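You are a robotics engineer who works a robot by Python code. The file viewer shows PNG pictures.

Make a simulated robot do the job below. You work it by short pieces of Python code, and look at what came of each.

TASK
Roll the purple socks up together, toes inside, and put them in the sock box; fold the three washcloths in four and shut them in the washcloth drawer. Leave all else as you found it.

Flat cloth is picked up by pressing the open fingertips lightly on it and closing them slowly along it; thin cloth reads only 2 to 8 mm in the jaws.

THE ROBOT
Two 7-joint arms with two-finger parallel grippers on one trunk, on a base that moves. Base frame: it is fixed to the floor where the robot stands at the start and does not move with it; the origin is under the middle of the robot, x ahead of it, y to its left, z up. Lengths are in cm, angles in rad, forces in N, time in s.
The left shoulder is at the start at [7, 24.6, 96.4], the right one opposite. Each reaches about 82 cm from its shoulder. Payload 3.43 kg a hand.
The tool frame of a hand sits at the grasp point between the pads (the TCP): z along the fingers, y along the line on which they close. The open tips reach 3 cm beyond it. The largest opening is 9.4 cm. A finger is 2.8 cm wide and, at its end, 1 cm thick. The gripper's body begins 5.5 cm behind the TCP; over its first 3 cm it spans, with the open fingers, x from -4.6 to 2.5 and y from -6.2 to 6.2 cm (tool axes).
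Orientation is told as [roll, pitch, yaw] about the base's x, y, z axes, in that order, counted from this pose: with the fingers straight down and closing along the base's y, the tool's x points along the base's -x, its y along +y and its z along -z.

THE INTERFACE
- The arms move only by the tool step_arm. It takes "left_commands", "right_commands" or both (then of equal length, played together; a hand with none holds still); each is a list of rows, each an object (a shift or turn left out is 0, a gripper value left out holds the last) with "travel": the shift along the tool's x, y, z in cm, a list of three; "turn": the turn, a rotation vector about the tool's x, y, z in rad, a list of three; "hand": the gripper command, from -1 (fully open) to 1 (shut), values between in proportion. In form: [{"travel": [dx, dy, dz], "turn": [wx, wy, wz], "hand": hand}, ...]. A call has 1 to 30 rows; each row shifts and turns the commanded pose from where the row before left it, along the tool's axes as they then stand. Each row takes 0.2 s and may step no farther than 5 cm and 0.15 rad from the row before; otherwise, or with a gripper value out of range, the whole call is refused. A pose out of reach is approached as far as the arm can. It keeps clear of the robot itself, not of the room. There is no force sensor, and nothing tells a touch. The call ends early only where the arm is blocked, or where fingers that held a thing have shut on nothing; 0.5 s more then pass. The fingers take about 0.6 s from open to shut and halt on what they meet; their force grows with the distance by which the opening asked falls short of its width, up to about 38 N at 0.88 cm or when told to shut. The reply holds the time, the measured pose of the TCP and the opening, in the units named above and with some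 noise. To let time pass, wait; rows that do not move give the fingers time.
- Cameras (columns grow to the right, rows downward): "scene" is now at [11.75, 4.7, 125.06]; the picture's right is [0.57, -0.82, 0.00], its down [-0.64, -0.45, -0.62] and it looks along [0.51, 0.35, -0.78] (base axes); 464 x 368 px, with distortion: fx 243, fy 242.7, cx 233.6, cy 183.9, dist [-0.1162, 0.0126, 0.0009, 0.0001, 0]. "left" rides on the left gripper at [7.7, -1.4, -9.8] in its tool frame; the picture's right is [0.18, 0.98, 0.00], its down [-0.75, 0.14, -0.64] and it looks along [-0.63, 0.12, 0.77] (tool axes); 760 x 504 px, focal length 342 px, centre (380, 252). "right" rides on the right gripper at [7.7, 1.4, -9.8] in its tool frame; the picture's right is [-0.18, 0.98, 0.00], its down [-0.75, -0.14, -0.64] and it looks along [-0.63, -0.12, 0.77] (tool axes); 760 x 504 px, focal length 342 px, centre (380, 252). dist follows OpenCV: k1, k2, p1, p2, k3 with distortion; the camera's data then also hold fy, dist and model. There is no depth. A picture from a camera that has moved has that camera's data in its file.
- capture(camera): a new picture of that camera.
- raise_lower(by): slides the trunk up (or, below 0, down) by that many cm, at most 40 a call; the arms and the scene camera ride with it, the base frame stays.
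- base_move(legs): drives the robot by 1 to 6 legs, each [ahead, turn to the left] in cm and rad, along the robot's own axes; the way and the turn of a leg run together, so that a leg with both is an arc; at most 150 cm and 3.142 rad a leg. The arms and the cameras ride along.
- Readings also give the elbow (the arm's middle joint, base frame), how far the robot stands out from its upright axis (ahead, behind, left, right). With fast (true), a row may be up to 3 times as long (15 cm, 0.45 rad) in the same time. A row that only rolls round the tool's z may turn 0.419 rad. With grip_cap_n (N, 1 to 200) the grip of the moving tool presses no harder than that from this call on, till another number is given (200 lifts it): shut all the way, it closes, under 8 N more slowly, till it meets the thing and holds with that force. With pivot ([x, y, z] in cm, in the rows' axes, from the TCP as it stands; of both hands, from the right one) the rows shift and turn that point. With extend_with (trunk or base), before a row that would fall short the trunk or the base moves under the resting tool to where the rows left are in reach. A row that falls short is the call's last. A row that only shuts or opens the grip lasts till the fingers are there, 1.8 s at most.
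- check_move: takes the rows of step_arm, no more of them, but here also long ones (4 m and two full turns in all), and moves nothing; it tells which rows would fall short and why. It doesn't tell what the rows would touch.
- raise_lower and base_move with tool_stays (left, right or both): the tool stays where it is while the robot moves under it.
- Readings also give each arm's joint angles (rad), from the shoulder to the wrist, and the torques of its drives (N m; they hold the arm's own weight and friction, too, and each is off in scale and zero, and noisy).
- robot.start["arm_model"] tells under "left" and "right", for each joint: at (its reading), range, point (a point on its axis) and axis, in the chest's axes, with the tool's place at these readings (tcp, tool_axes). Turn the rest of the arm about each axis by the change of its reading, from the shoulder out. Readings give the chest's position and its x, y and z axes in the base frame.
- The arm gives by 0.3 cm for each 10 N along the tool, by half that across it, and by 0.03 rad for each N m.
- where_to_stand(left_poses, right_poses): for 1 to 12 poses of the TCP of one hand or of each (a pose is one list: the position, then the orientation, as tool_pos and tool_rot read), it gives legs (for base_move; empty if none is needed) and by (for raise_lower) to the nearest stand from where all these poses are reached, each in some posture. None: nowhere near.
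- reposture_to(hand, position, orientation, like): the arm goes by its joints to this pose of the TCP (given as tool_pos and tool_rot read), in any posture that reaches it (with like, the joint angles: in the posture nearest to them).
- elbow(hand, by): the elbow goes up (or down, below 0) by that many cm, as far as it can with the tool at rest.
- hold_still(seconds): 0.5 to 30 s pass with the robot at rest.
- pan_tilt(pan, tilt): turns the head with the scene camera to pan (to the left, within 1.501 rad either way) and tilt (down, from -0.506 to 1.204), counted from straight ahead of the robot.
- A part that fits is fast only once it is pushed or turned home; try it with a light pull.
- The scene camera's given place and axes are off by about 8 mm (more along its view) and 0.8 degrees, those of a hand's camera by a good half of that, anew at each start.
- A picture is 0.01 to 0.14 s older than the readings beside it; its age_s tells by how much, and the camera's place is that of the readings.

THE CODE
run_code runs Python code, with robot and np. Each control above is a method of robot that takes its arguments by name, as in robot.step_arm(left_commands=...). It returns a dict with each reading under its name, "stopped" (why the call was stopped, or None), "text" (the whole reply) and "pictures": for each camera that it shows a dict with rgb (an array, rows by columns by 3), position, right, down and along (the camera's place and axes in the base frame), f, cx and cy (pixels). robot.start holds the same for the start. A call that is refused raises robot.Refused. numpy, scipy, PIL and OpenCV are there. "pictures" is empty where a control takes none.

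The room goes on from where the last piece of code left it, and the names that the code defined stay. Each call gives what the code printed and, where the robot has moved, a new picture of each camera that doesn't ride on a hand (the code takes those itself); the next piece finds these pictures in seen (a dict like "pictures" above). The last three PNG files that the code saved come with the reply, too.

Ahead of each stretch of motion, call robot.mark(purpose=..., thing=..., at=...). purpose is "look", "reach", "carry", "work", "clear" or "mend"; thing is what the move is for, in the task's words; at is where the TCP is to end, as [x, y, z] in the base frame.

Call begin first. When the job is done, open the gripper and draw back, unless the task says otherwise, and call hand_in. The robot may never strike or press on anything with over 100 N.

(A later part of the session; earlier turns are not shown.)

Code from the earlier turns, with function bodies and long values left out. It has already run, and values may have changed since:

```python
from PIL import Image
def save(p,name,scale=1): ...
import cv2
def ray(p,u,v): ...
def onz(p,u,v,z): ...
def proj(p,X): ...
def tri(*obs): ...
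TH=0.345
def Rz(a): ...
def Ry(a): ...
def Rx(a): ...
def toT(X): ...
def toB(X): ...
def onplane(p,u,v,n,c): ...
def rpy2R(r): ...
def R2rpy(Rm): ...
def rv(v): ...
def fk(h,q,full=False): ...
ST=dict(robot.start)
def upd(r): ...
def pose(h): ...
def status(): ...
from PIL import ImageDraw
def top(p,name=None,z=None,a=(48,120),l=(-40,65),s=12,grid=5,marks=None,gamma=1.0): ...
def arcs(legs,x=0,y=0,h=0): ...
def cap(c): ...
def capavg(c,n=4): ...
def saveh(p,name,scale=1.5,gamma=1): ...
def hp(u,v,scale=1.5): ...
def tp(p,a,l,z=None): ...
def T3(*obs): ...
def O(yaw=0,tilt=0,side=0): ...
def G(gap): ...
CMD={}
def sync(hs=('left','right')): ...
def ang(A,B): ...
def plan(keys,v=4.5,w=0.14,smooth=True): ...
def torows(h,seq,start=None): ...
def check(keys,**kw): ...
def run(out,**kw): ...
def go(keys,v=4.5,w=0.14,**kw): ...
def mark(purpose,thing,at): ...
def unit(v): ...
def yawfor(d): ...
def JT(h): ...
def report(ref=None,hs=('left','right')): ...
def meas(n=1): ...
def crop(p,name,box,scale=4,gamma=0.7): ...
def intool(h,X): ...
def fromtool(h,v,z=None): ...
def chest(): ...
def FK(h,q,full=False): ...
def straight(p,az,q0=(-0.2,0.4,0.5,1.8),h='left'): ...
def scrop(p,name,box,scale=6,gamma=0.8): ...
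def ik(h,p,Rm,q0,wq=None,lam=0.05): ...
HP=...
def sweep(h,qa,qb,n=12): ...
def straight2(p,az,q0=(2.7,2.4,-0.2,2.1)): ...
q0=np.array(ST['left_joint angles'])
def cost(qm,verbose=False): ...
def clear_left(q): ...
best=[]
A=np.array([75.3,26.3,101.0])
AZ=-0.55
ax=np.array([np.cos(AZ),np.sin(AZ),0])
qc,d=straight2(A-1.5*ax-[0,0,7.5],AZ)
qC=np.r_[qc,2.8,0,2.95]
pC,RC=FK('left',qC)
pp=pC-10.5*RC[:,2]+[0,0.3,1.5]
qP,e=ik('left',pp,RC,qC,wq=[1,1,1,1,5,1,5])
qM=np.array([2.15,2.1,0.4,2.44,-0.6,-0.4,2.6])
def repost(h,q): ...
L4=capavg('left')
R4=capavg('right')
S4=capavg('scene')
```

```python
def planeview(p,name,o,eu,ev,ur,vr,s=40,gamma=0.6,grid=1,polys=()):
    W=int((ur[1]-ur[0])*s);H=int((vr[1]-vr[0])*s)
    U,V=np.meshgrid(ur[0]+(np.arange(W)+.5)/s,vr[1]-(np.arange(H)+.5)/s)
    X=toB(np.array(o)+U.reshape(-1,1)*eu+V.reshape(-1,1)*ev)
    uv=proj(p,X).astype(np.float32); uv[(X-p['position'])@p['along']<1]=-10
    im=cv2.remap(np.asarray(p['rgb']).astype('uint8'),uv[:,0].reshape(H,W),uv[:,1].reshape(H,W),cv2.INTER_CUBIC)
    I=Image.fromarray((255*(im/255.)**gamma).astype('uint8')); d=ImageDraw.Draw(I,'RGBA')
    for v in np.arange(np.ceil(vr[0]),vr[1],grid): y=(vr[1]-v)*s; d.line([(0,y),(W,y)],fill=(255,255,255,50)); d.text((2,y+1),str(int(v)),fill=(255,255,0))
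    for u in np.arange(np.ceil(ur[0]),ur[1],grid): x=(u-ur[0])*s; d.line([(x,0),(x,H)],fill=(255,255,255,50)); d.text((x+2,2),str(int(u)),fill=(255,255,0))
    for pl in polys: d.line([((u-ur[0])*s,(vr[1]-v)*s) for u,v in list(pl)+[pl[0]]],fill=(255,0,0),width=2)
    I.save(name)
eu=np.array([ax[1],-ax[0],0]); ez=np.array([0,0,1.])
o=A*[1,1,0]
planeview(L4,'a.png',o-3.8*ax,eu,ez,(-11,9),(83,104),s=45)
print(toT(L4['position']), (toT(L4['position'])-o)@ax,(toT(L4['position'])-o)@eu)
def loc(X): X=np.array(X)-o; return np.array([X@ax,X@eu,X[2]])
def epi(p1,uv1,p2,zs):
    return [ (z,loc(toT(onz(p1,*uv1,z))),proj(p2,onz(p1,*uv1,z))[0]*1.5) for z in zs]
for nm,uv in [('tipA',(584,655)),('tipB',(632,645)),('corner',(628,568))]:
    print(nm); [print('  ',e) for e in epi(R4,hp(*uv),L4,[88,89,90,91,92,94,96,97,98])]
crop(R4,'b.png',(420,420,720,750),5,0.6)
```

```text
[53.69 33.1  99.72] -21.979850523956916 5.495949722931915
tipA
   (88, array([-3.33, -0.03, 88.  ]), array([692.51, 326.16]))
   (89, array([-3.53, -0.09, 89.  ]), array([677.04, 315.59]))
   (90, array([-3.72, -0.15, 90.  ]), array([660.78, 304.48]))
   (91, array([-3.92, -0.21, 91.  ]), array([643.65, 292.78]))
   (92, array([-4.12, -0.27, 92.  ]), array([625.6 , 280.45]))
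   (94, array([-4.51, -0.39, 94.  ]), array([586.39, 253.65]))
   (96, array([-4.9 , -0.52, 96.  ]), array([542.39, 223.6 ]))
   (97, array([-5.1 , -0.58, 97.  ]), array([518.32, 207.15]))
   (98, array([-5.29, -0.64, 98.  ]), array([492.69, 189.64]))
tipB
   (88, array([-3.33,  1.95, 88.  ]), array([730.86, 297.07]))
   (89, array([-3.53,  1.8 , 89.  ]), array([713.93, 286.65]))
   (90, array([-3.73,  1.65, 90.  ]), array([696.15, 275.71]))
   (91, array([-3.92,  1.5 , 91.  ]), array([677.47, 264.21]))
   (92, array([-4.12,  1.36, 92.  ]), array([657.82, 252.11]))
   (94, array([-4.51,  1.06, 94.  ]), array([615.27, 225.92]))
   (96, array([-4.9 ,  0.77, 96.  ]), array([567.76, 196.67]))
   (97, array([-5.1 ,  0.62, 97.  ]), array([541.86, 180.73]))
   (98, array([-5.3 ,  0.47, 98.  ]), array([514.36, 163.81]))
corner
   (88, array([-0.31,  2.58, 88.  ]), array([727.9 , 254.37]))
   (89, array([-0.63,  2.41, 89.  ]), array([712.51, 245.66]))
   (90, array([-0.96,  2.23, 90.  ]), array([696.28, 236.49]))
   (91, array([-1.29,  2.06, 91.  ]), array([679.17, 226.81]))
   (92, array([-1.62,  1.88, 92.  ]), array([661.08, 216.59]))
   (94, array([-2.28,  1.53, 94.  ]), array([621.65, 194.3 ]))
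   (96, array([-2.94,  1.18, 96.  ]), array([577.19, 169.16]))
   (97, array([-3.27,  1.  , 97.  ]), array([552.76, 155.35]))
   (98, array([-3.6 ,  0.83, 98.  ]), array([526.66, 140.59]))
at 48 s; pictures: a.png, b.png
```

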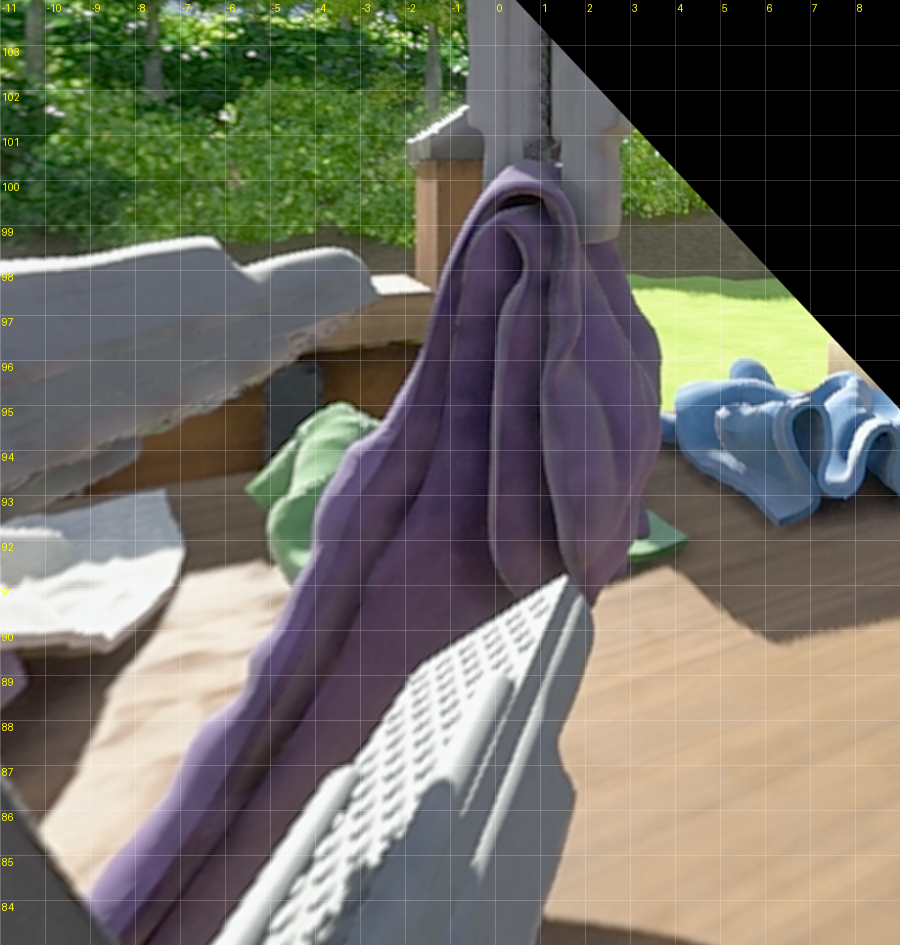

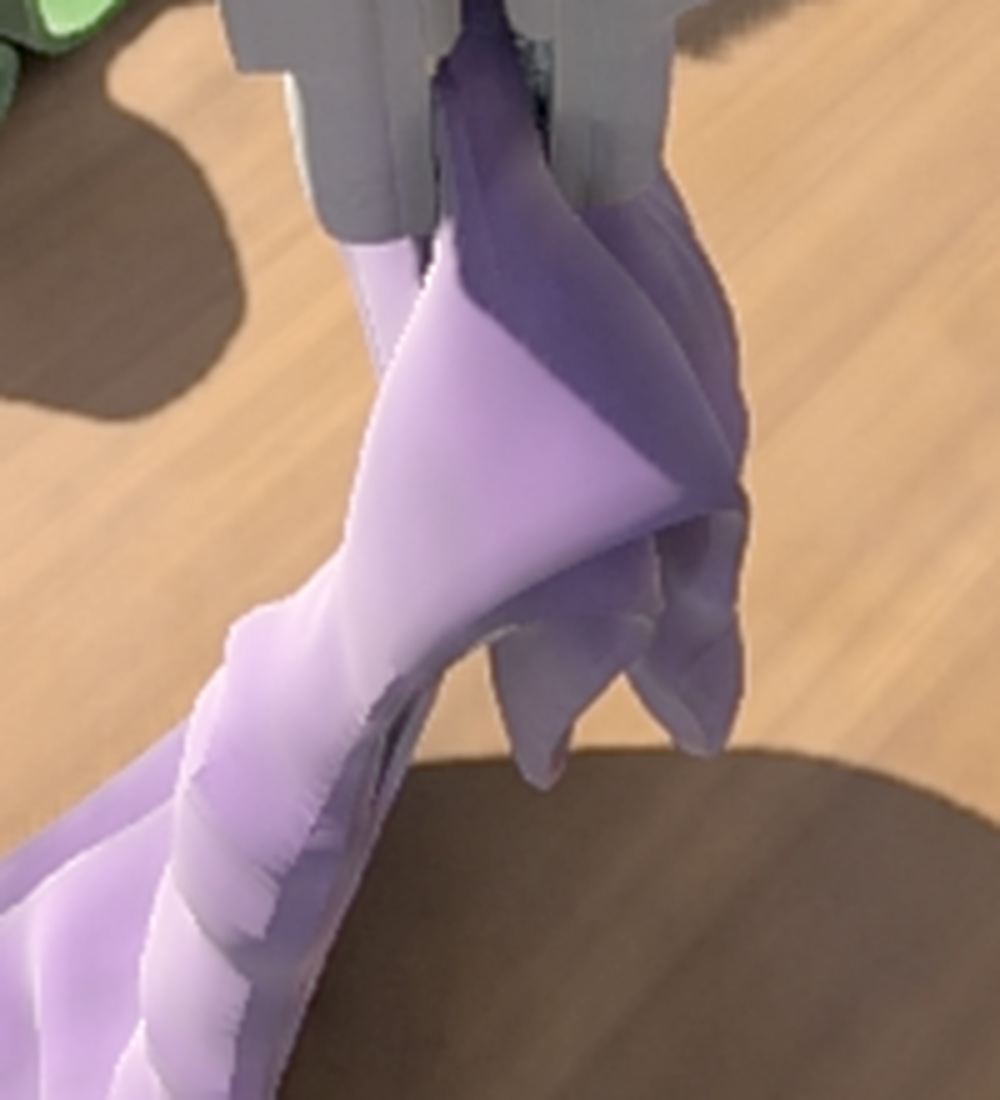

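```python
def unloc(s,u,z): return o+s*ax+u*eu+z*ez
print(loc(CMD['left'][0]),[ (v@ax,v@eu,v[2]) for v in CMD['left'][1].T])
A2=unloc(0,1.5,102.8)
keys=[{'left':(unloc(-10.5,1.9,91.4),None,3.6),'right':(A2,),'v':1.5}]
check(keys); print(ik('left',unloc(-10.5,1.9,91.4),RC,ST['left_joint angles']),ik('left',unloc(-2,1.9,91.4),RC,qC))
go(keys)
L4=capavg('left'); R4=capavg('right'); S4=capavg('scene')
planeview(L4,'a.png',o-5*ax,eu,ez,(-10,10),(84,105),s=45); saveh(R4,'b.png',gamma=0.8); scrop(S4,'c.png',(90,110,290,270))
```

```text
[-12.16  -0.26  94.64] [(np.float64(-0.01898277122957394), np.float64(0.8415622947658512), np.float64(0.5398264150862577)), (np.float64(0.02948539791245707), np.float64(0.5401600704308339), np.float64(-0.8410456049597436)), (np.float64(0.9993849437060729), np.float64(4.83796601156837e-05), np.float64(0.03506753417363061))]
3 rows: every row is in reach
(array([ 2.47,  2.56, -0.12,  2.24,  2.82,  0.22,  2.71]), 0.0002142871107585197) (array([ 2.85,  2.56, -0.35,  2.08,  2.85,  0.03,  2.82]), 0.681641344936434)
left at [65.39 30.24 91.36] err [ 0.03  0.07 -0.04] rot err 0.003 gap 3.59 q [2.466, 2.566, -0.117, 2.243, 2.782, 0.223, 2.744]
right at [ 74.48  25.   102.83] err [-0.03 -0.02  0.03] rot err 0.005 gap 0.81 q [1.873, -0.147, 1.272, 1.108, 1.48, 1.691, -1.923]
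at 49 s; pictures: scene, a.png, b.png, c.png
```

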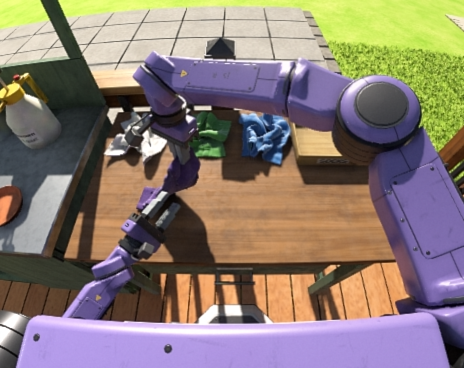

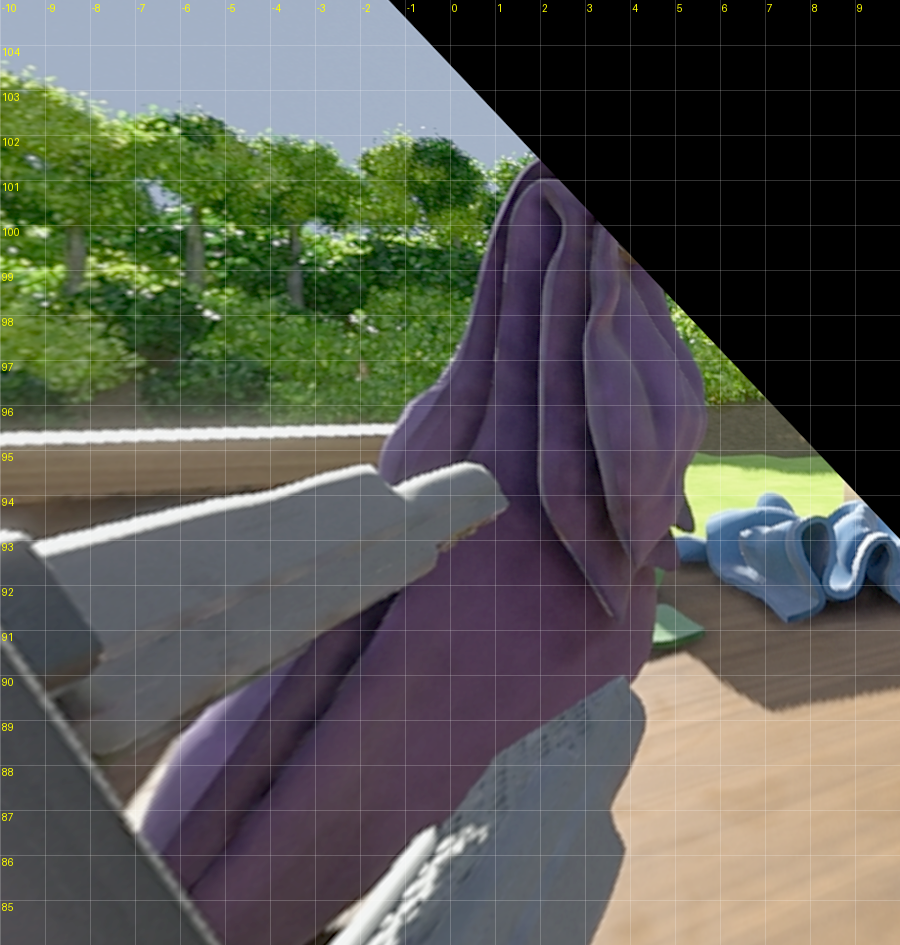

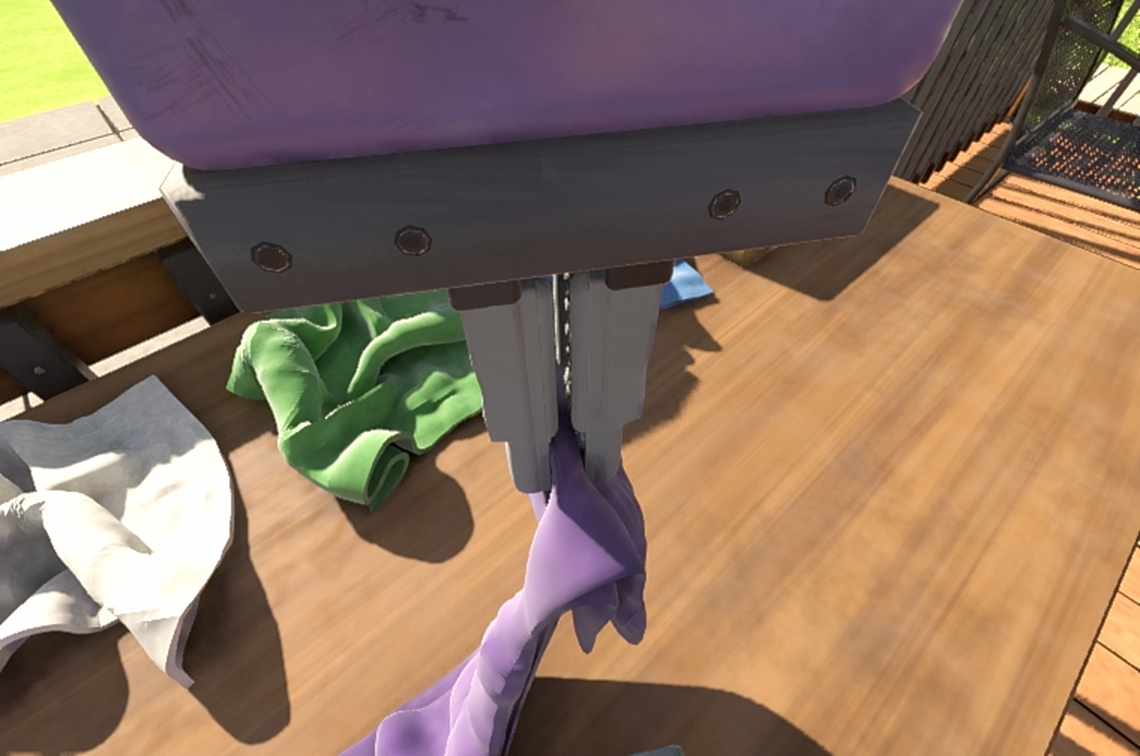

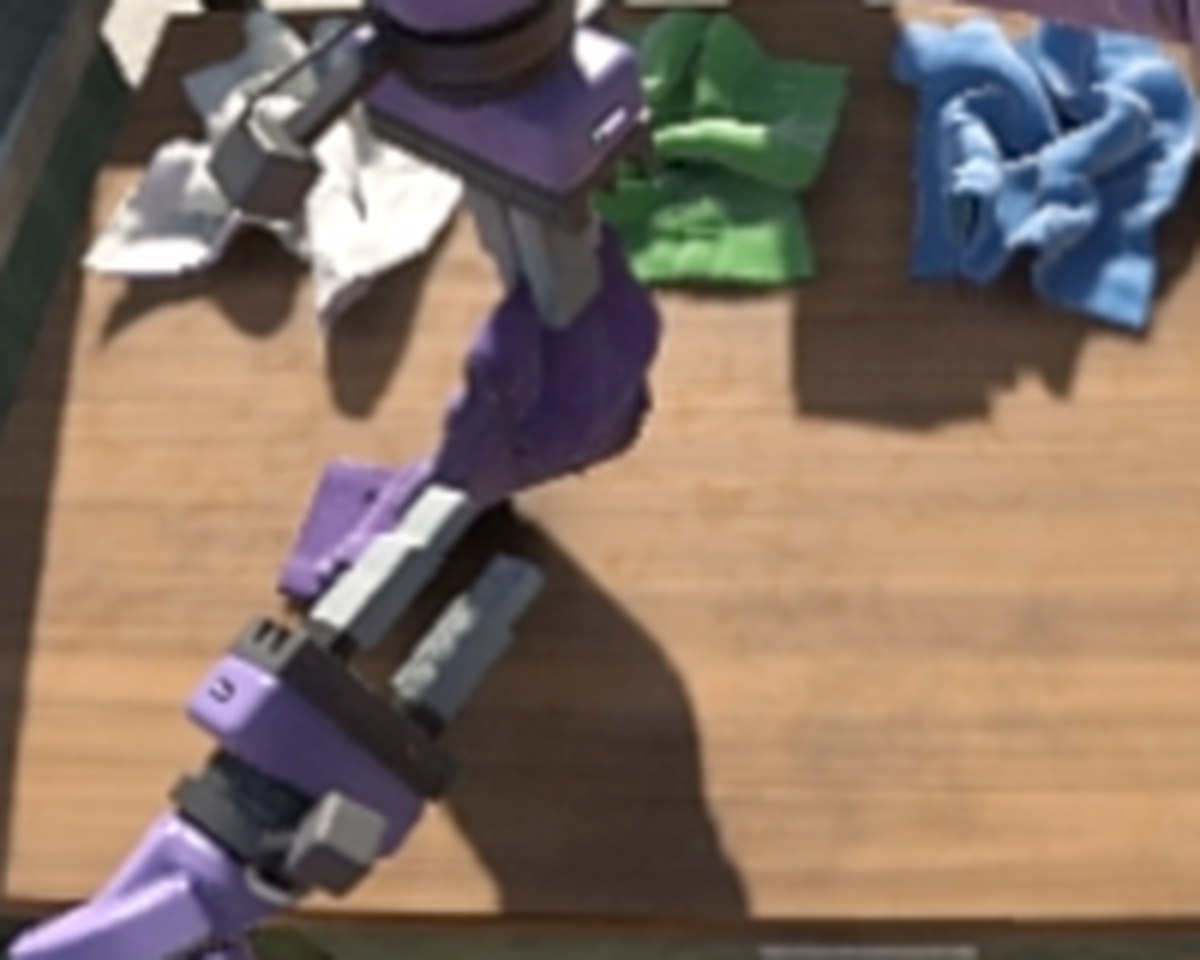

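```python
RC2=RC@Rz(-0.2)
for pz,Rm in ((unloc(-7,1.1,91.6),RC),(unloc(-7,1.0,93.0),RC2)):
    print(ik('left',pz,Rm,ST['left_joint angles']))
keys=[{'left':(unloc(-7,1.1,91.6),None,3.8),'right':(unloc(-4,1.0,102.8),),'n':5},
      {'left':(unloc(-7,1.0,93.0),RC2,3.8),'n':2}]
check(keys)
go(keys)
L4=capavg('left'); R4=capavg('right'); S4=capavg('scene')
planeview(L4,'a.png',o-9*ax,eu,ez,(-8,8),(86,102),s=55); saveh(R4,'b.png',gamma=0.8); scrop(S4,'c.png',(90,110,290,270))
```

```text
(array([ 2.63,  2.55, -0.2 ,  2.18,  2.81,  0.14,  2.79]), 3.905802438927761e-05)
(array([ 2.63,  2.52, -0.19,  2.22,  2.85,  0.1 ,  2.99]), 0.09882098128601188)
7 rows: every row is in reach
left at [68.82 29.19 92.98] err [ 0.01  0.08 -0.02] rot err 0.004 gap 3.89 q [2.63, 2.517, -0.194, 2.22, 2.878, 0.099, 2.972]
right at [ 71.29  27.5  102.83] err [-0.08 -0.04  0.03] rot err 0.005 gap 0.81 q [1.88, -0.192, 1.3, 1.15, 1.477, 1.684, -1.831]
at 51 s; pictures: scene, a.png, b.png, c.png
```

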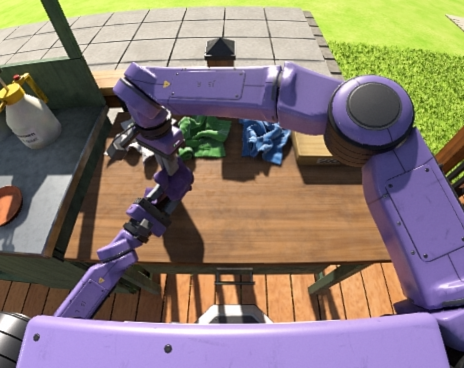

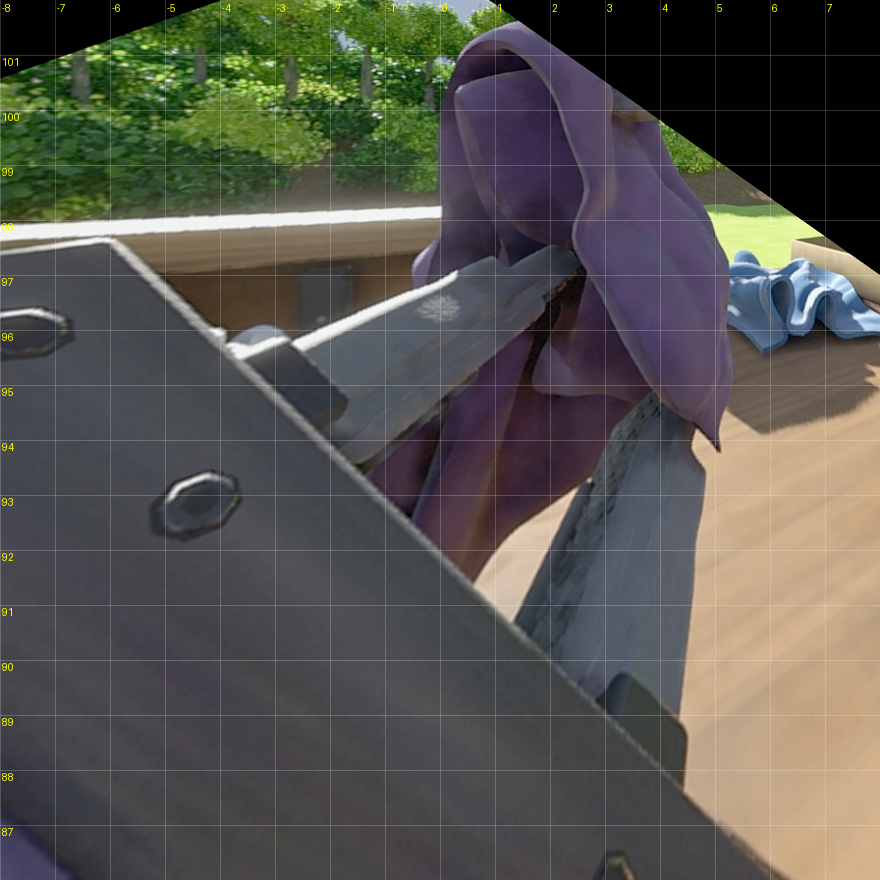

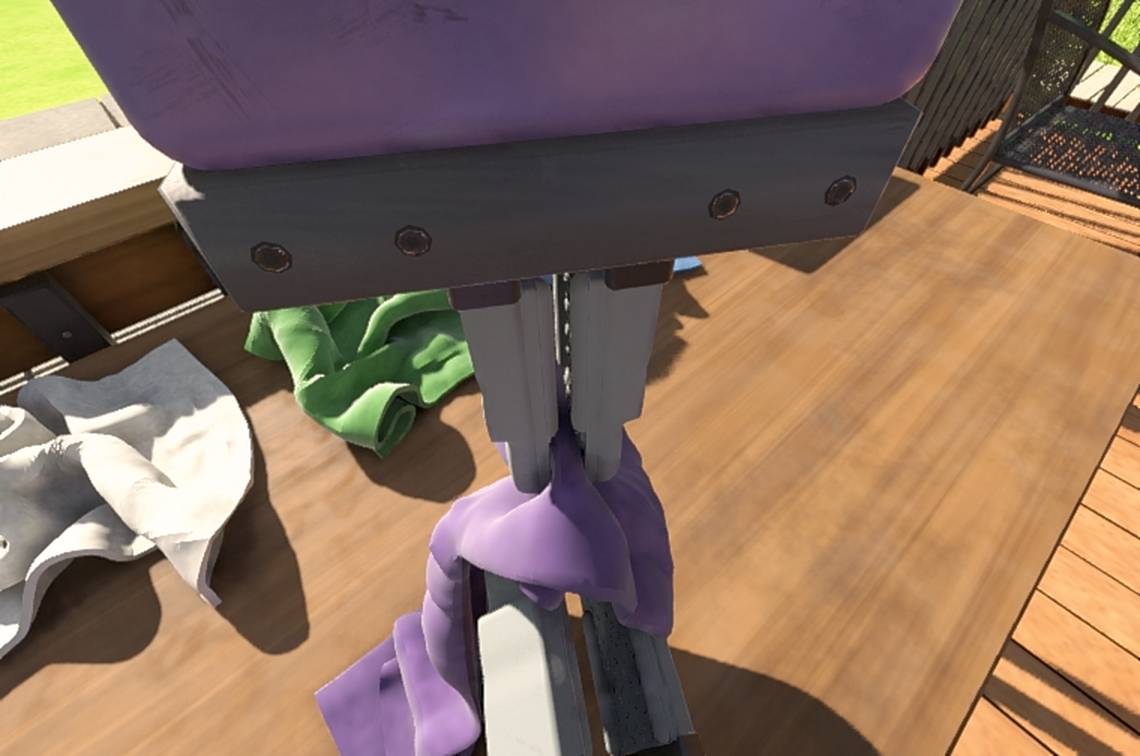

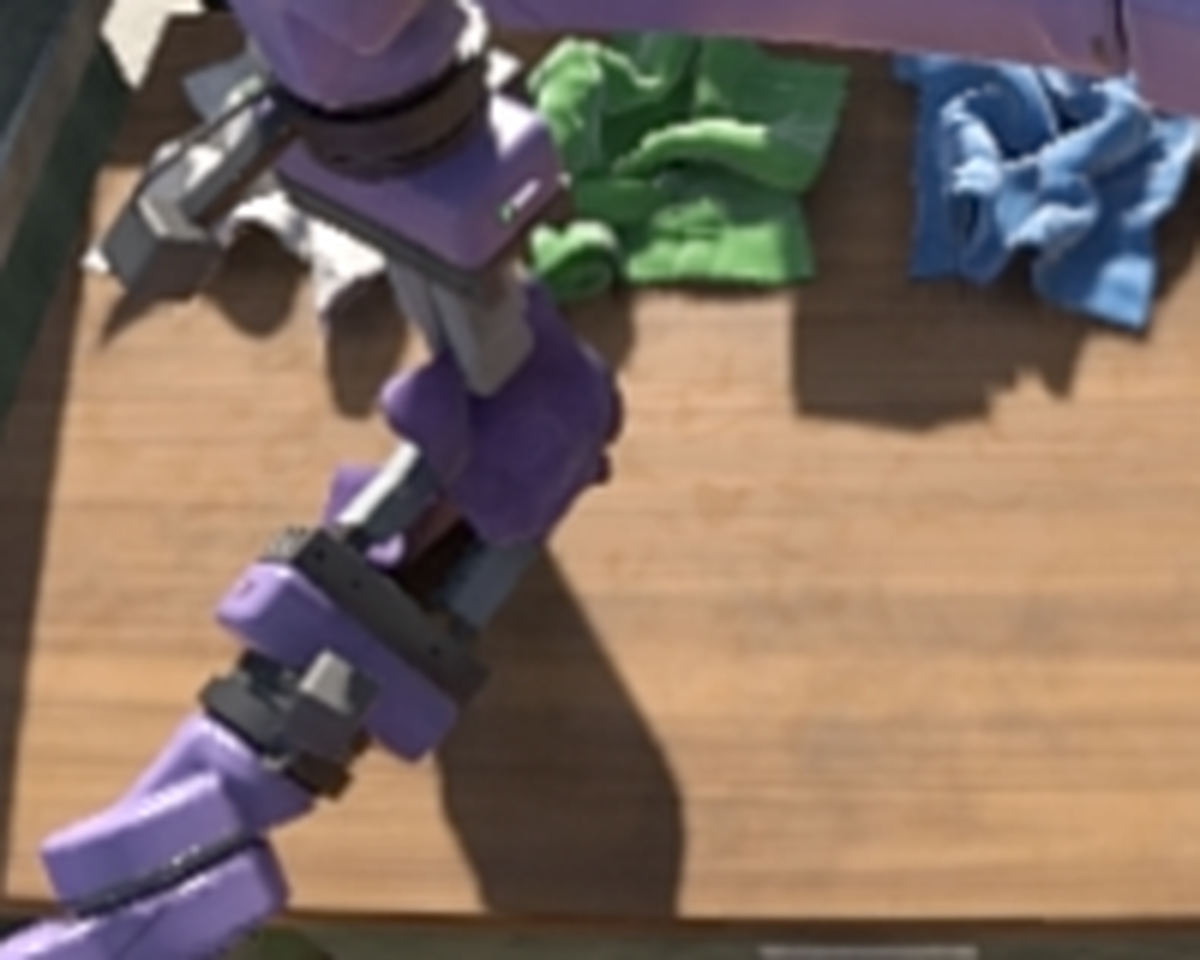

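```python
def rcrop(p,name,box,scale=4,gamma=0.6):
    im=(255*(np.asarray(p['rgb'])/255.)**gamma).astype('uint8'); I=Image.fromarray(im).crop(box); I.resize((I.width*scale,I.height*scale),Image.LANCZOS).save(name)
L4=capavg('left',8); rcrop(L4,'a.png',(200,0,560,340),3,0.5); crop(R4,'b.png',(390,400,740,756),4,0.6)
planeview(L4,'c.png',o-6*ax,eu,ez,(-8,8),(86,102),s=55,gamma=0.5)
```

```text
at 51 s; pictures: a.png, b.png, c.png
```

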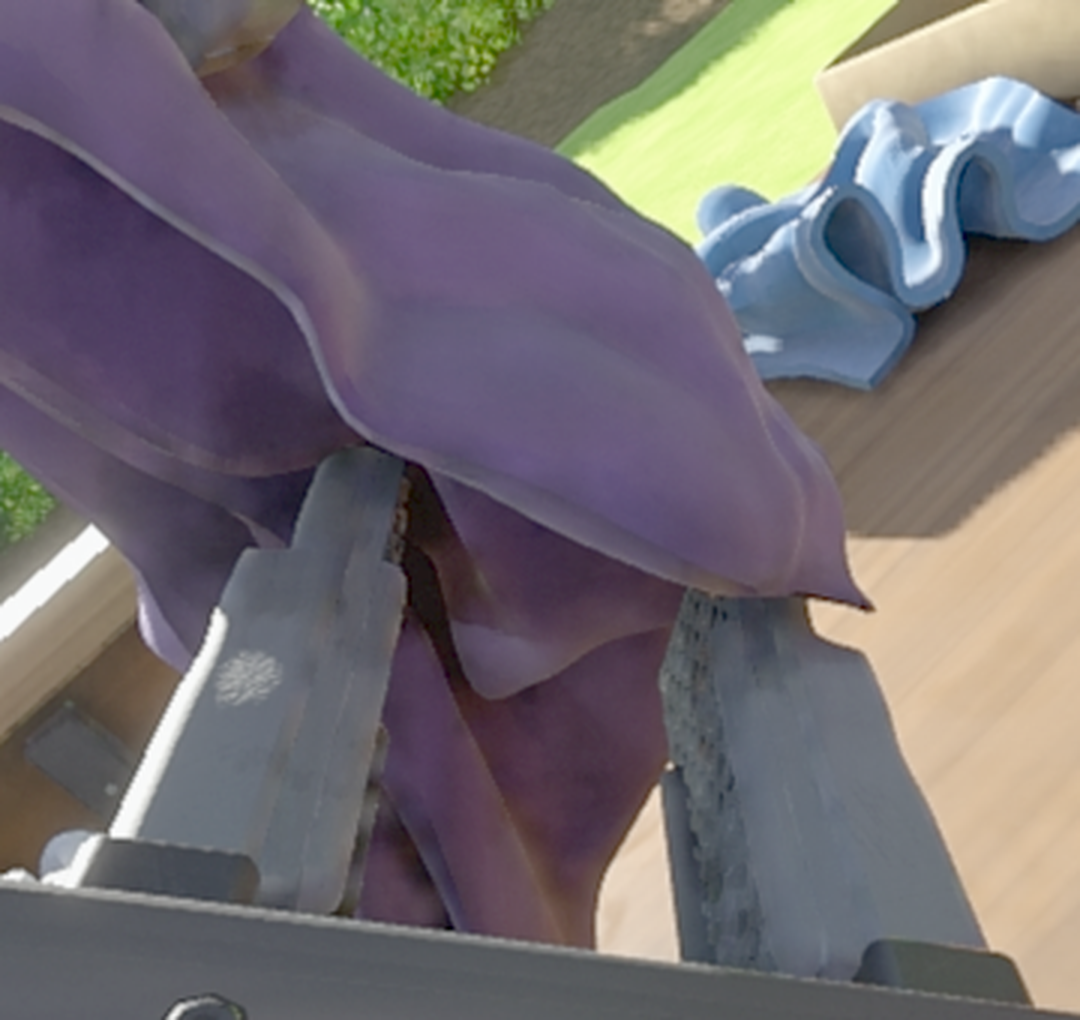

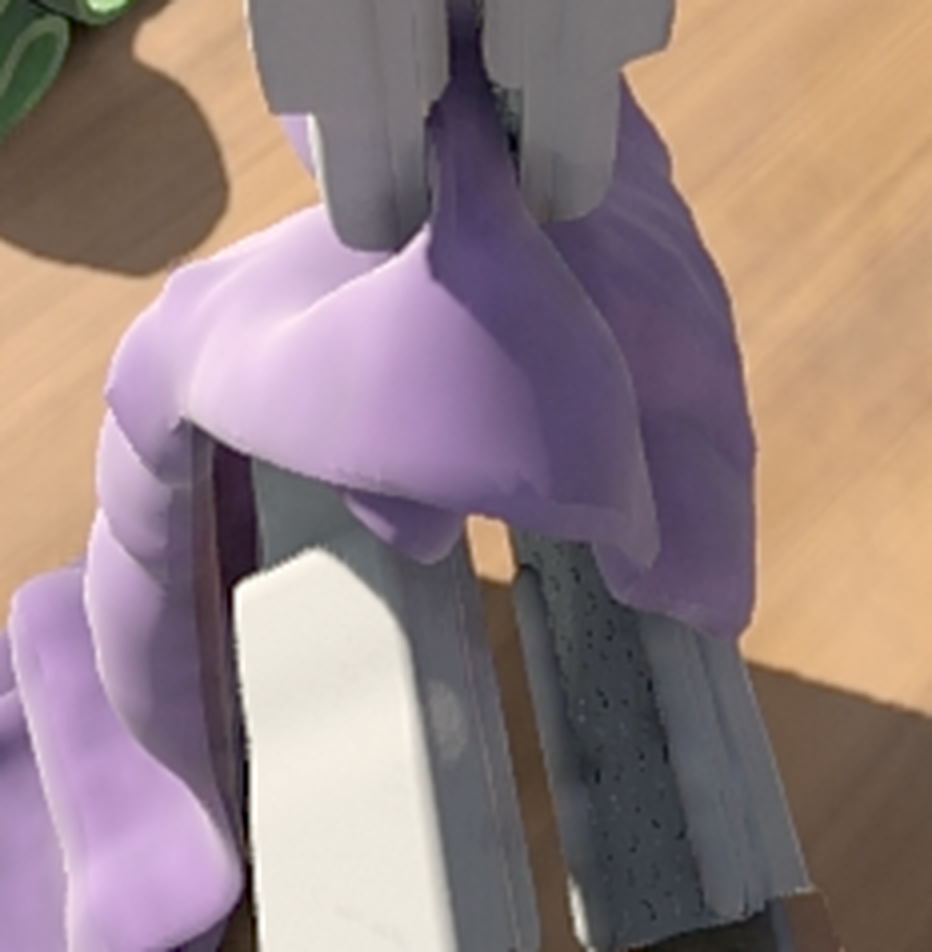

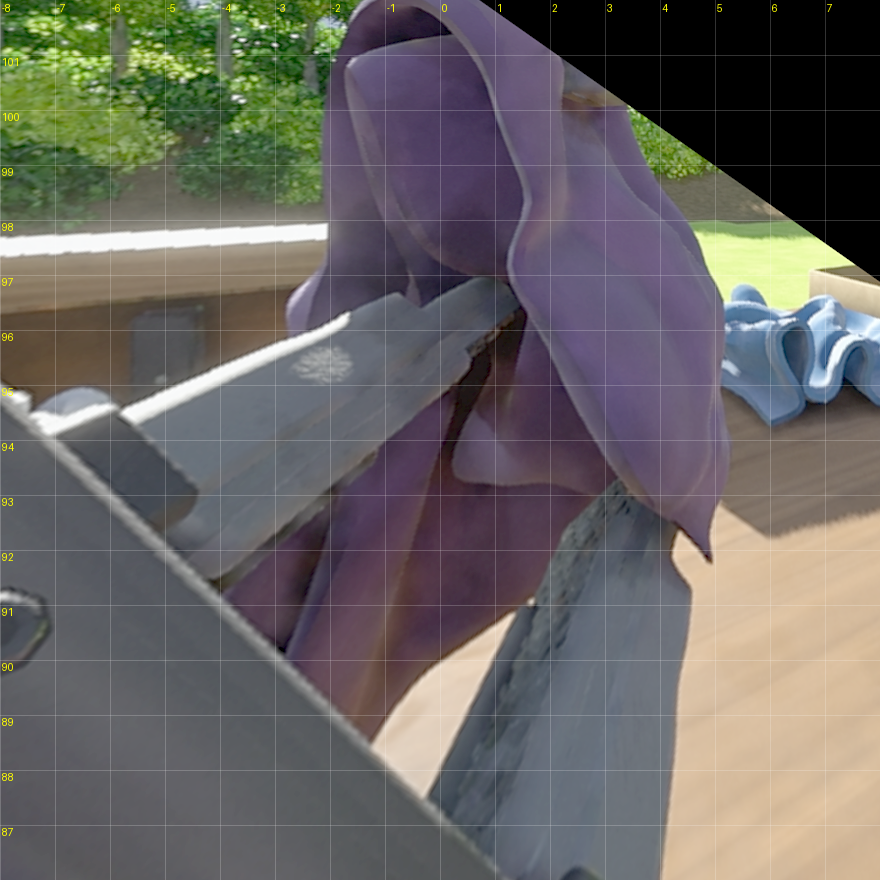

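```python
mark('mend','toes of both purple socks',unloc(-6.5,0.3,91.0))
RC2=RC@Rz(-0.16)
keys=[{'left':(unloc(-7,0.2,91.0),RC2,7.5),'n':4},{'left':(),'n':1}]
check(keys); go(keys)
L4=capavg('left'); R4=capavg('right'); S4=capavg('scene')
planeview(L4,'a.png',o-7.5*ax,eu,ez,(-8,8),(86,102),s=55,gamma=0.5); crop(R4,'b.png',(300,400,740,756),4,0.6); scrop(S4,'c.png',(90,110,290,270))
```

```text
5 rows: every row is in reach
left at [69.22 29.82 91.02] err [-0.01  0.03  0.02] rot err 0.003 gap 7.47 q [2.642, 2.539, -0.195, 2.149, 2.838, 0.173, 2.923]
at 53 s; pictures: scene, a.png, b.png, c.png
```

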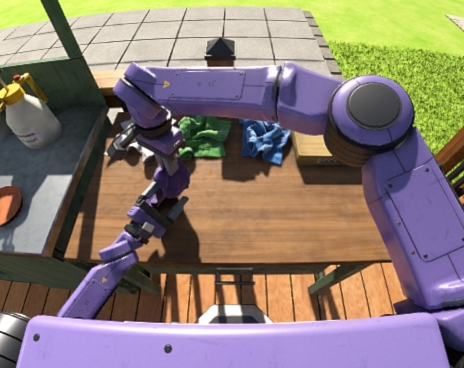

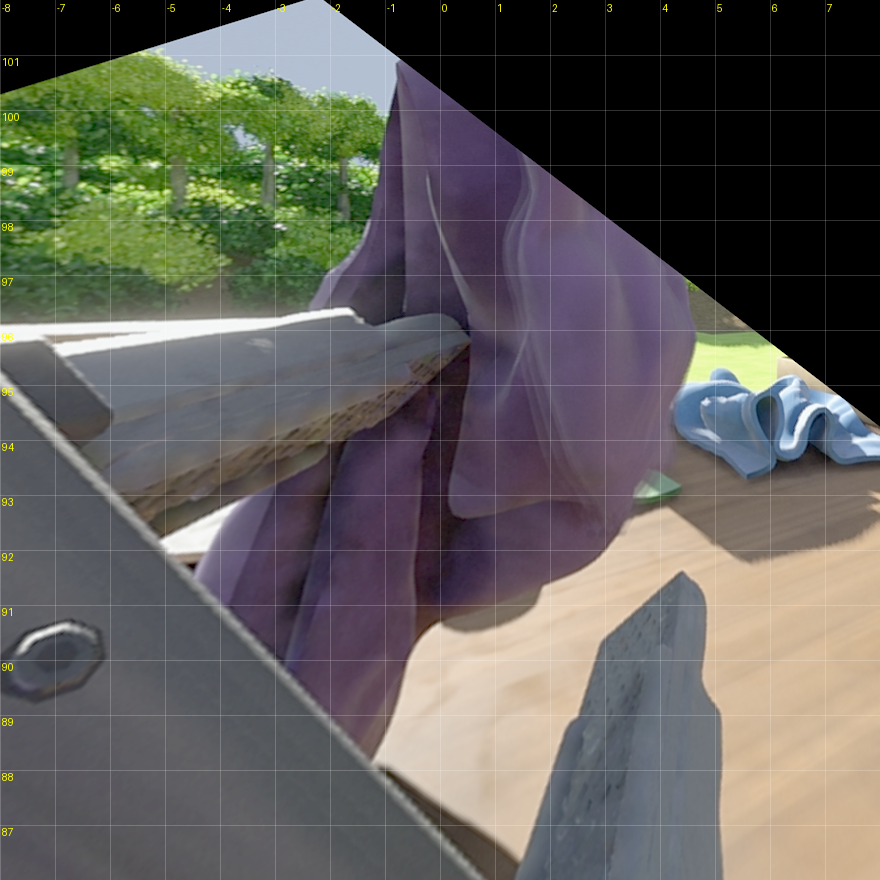

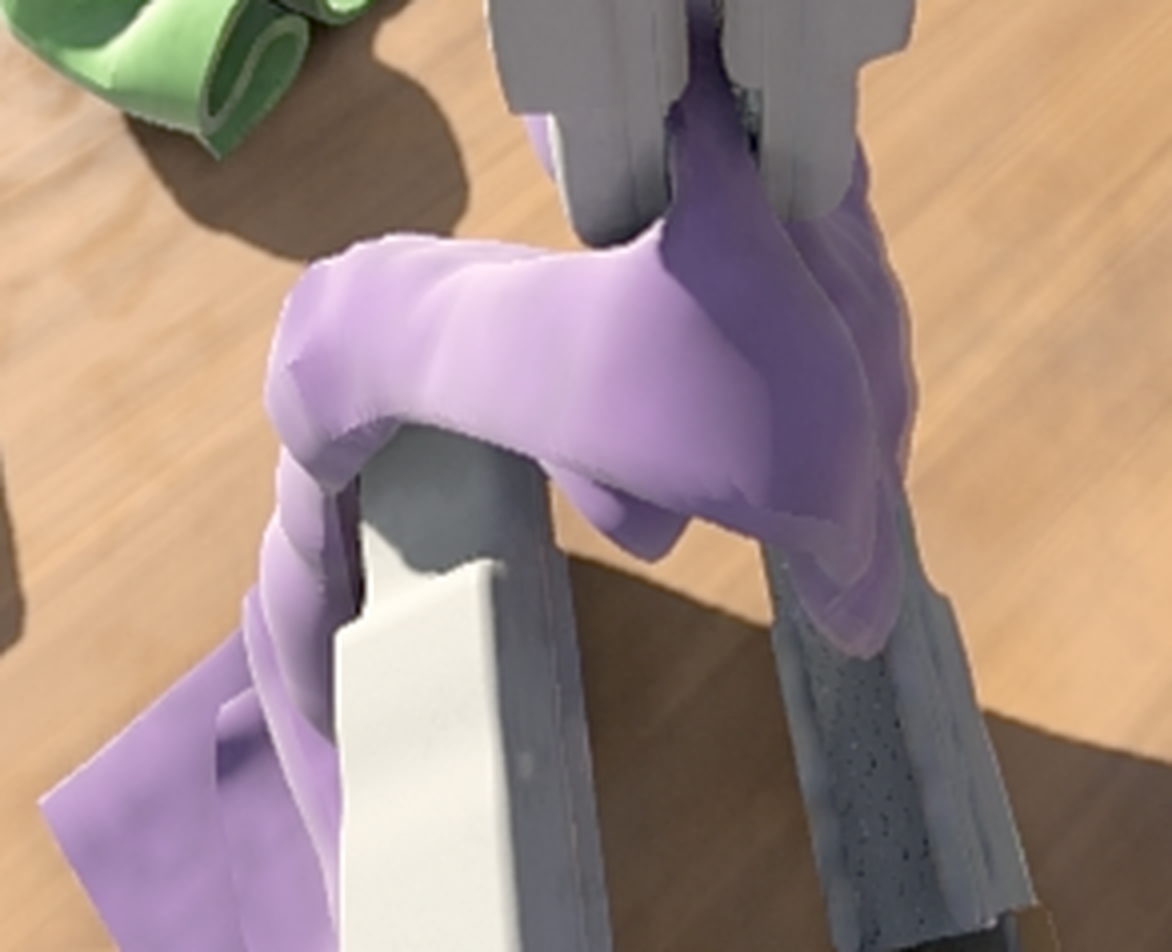

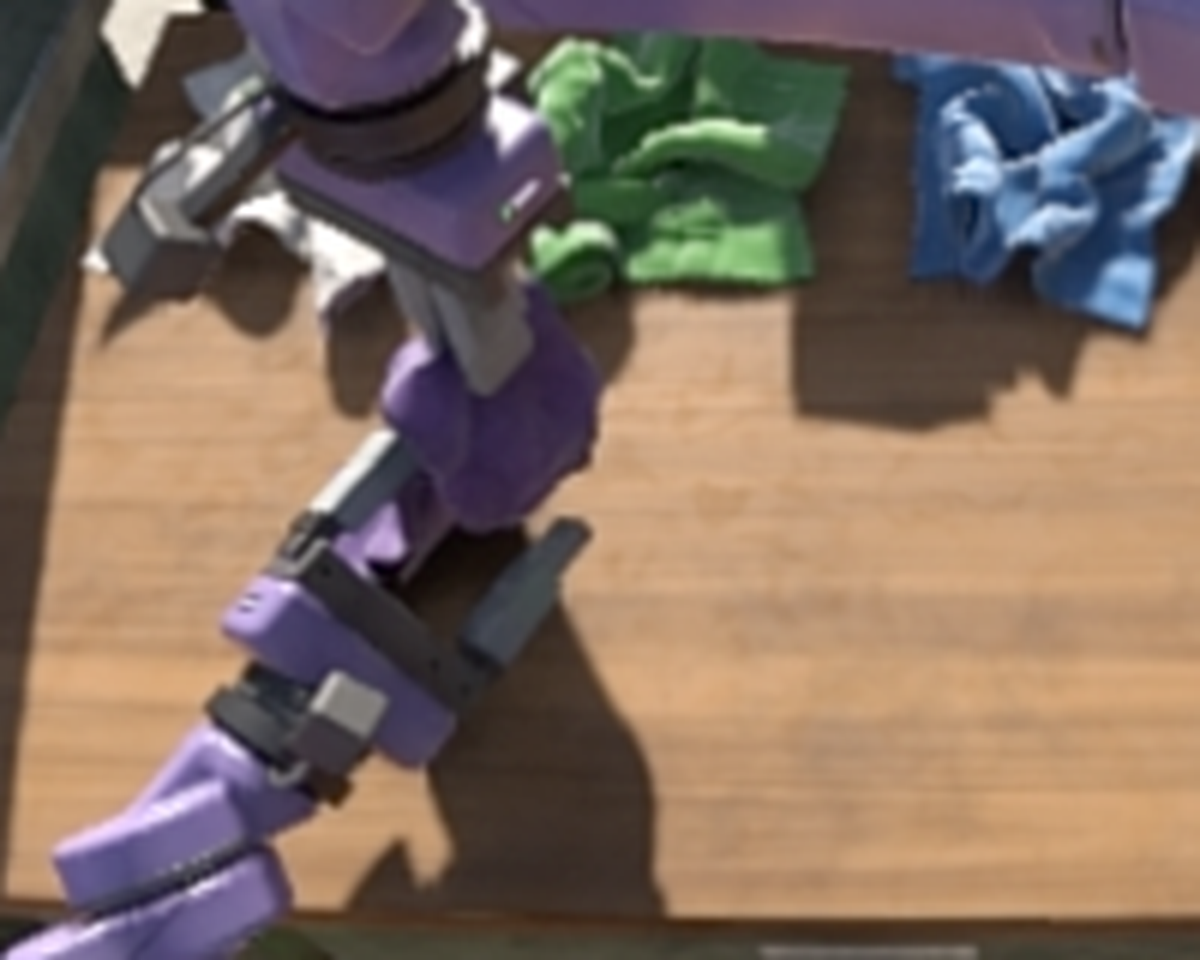

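```python
def pv(p,s,u,z): return proj(p,toB(unloc(s,u,z)))[0]
def cp(box,scale,x,y): return (759.5-(int(box[0]/1.5)+x/scale), 503.5-(int(box[1]/1.5)+y/scale))
box=(300,400,740,756)
for nm,l_,r_ in [('s1 corner',(0.35,92.65),(655,560)),('s2 tip',(2.95,92.5),(865,657)),('s2 shoulder',(1.5,96),(845,580))]:
    X,e=T3((L4,*pv(L4,-7.5,*l_)),(R4,*cp(box,4,*r_))); print(nm,loc(X),e)
for nm,r_,z in [('edge over finger',(400,420),96.5),('edge top',(700,515),100.5),('finger step',(492,565),95.6)]:
    print(nm,loc(toT(onz(R4,*cp(box,4,*r_),z))))
rcrop(L4,'a.png',(150,0,620,360),3,0.5)
```

```text
s1 corner [-5.99 -0.29 92.  ] [0.1, 0.1]
s2 tip [-7.7   2.67 92.49] [0.33, 0.33]
s2 shoulder [-7.75  1.73 96.06] [0.13, 0.13]
edge over finger [-5.09 -2.98 96.5 ]
edge top [ -8.06   0.17 100.5 ]
finger step [-6.66 -2.13 95.6 ]
at 53 s; pictures: a.png
```

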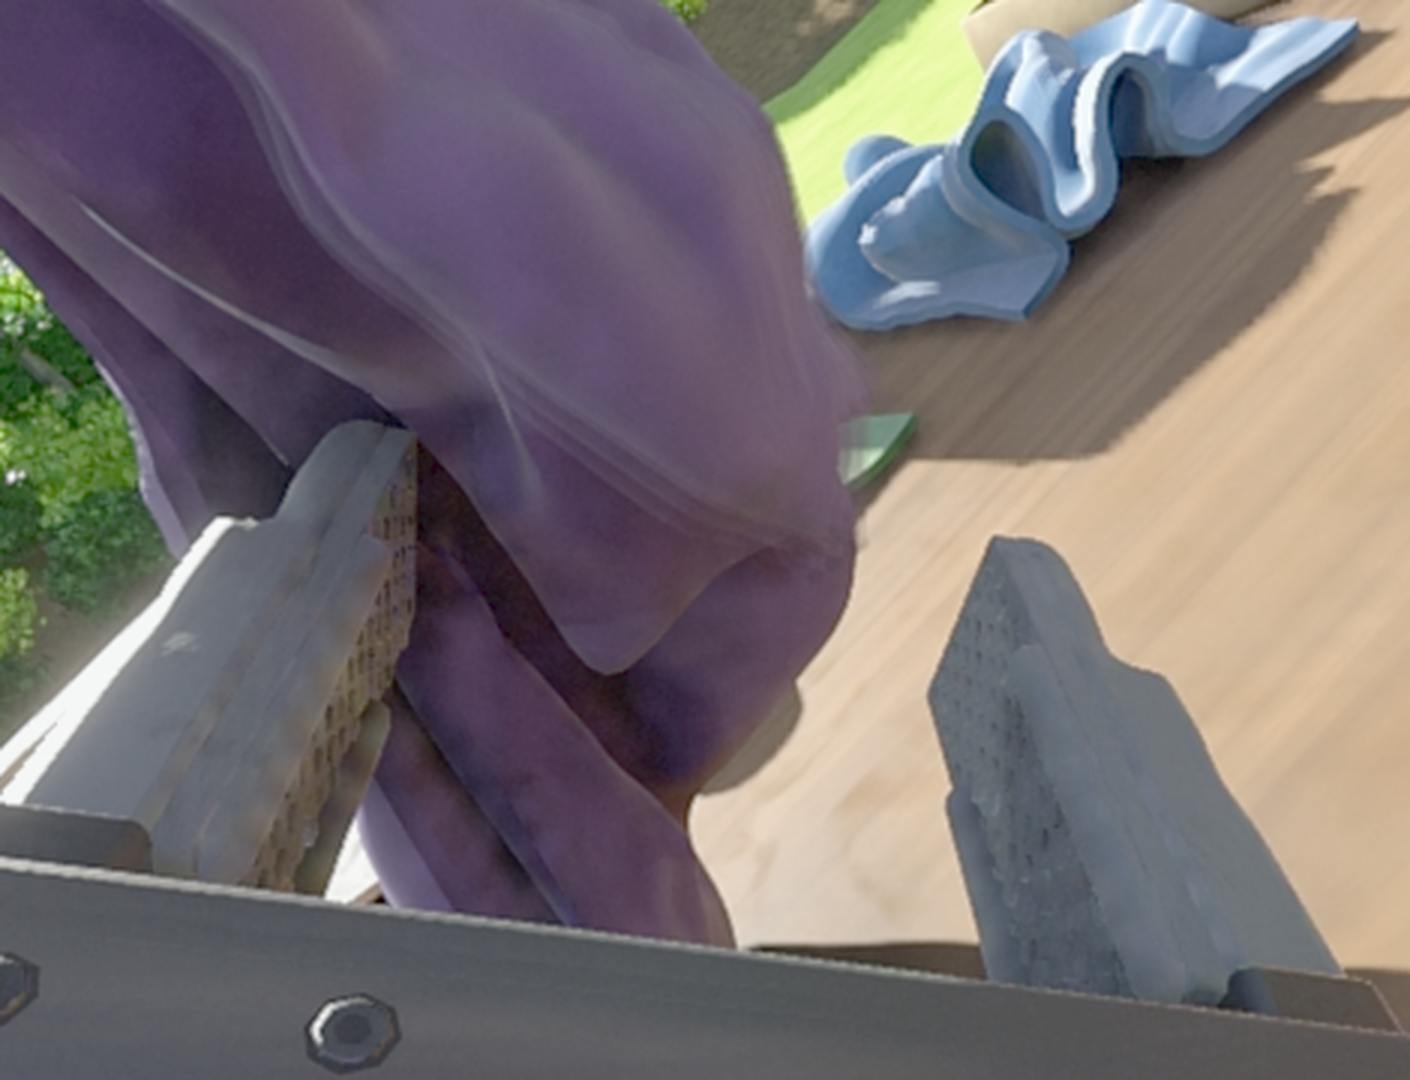

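```python
mark('reach','toes of both purple socks',unloc(-4.8,-2.4,93.9))
keys=[{'left':(unloc(-4.8,0.6,91.0),None,8.0),'n':2},{'left':(unloc(-4.8,1.0,93.8),None,8.0),'n':3}]
check(keys); go(keys)
L4=cap('left'); R4=cap('right'); S4=capavg('scene')
planeview(L4,'a.png',o-6*ax,eu,ez,(-8,8),(86,102),s=55,gamma=0.5); crop(R4,'b.png',(300,360,800,756),3,0.6); scrop(S4,'c.png',(90,110,290,270))
```

```text
5 rows: every row is in reach
left at [70.66 28.03 93.81] err [-0.02  0.08  0.01] rot err 0.003 gap 7.98 q [2.733, 2.512, -0.253, 2.199, 2.882, 0.031, 2.983]
at 55 s; pictures: scene, a.png, b.png, c.png
```

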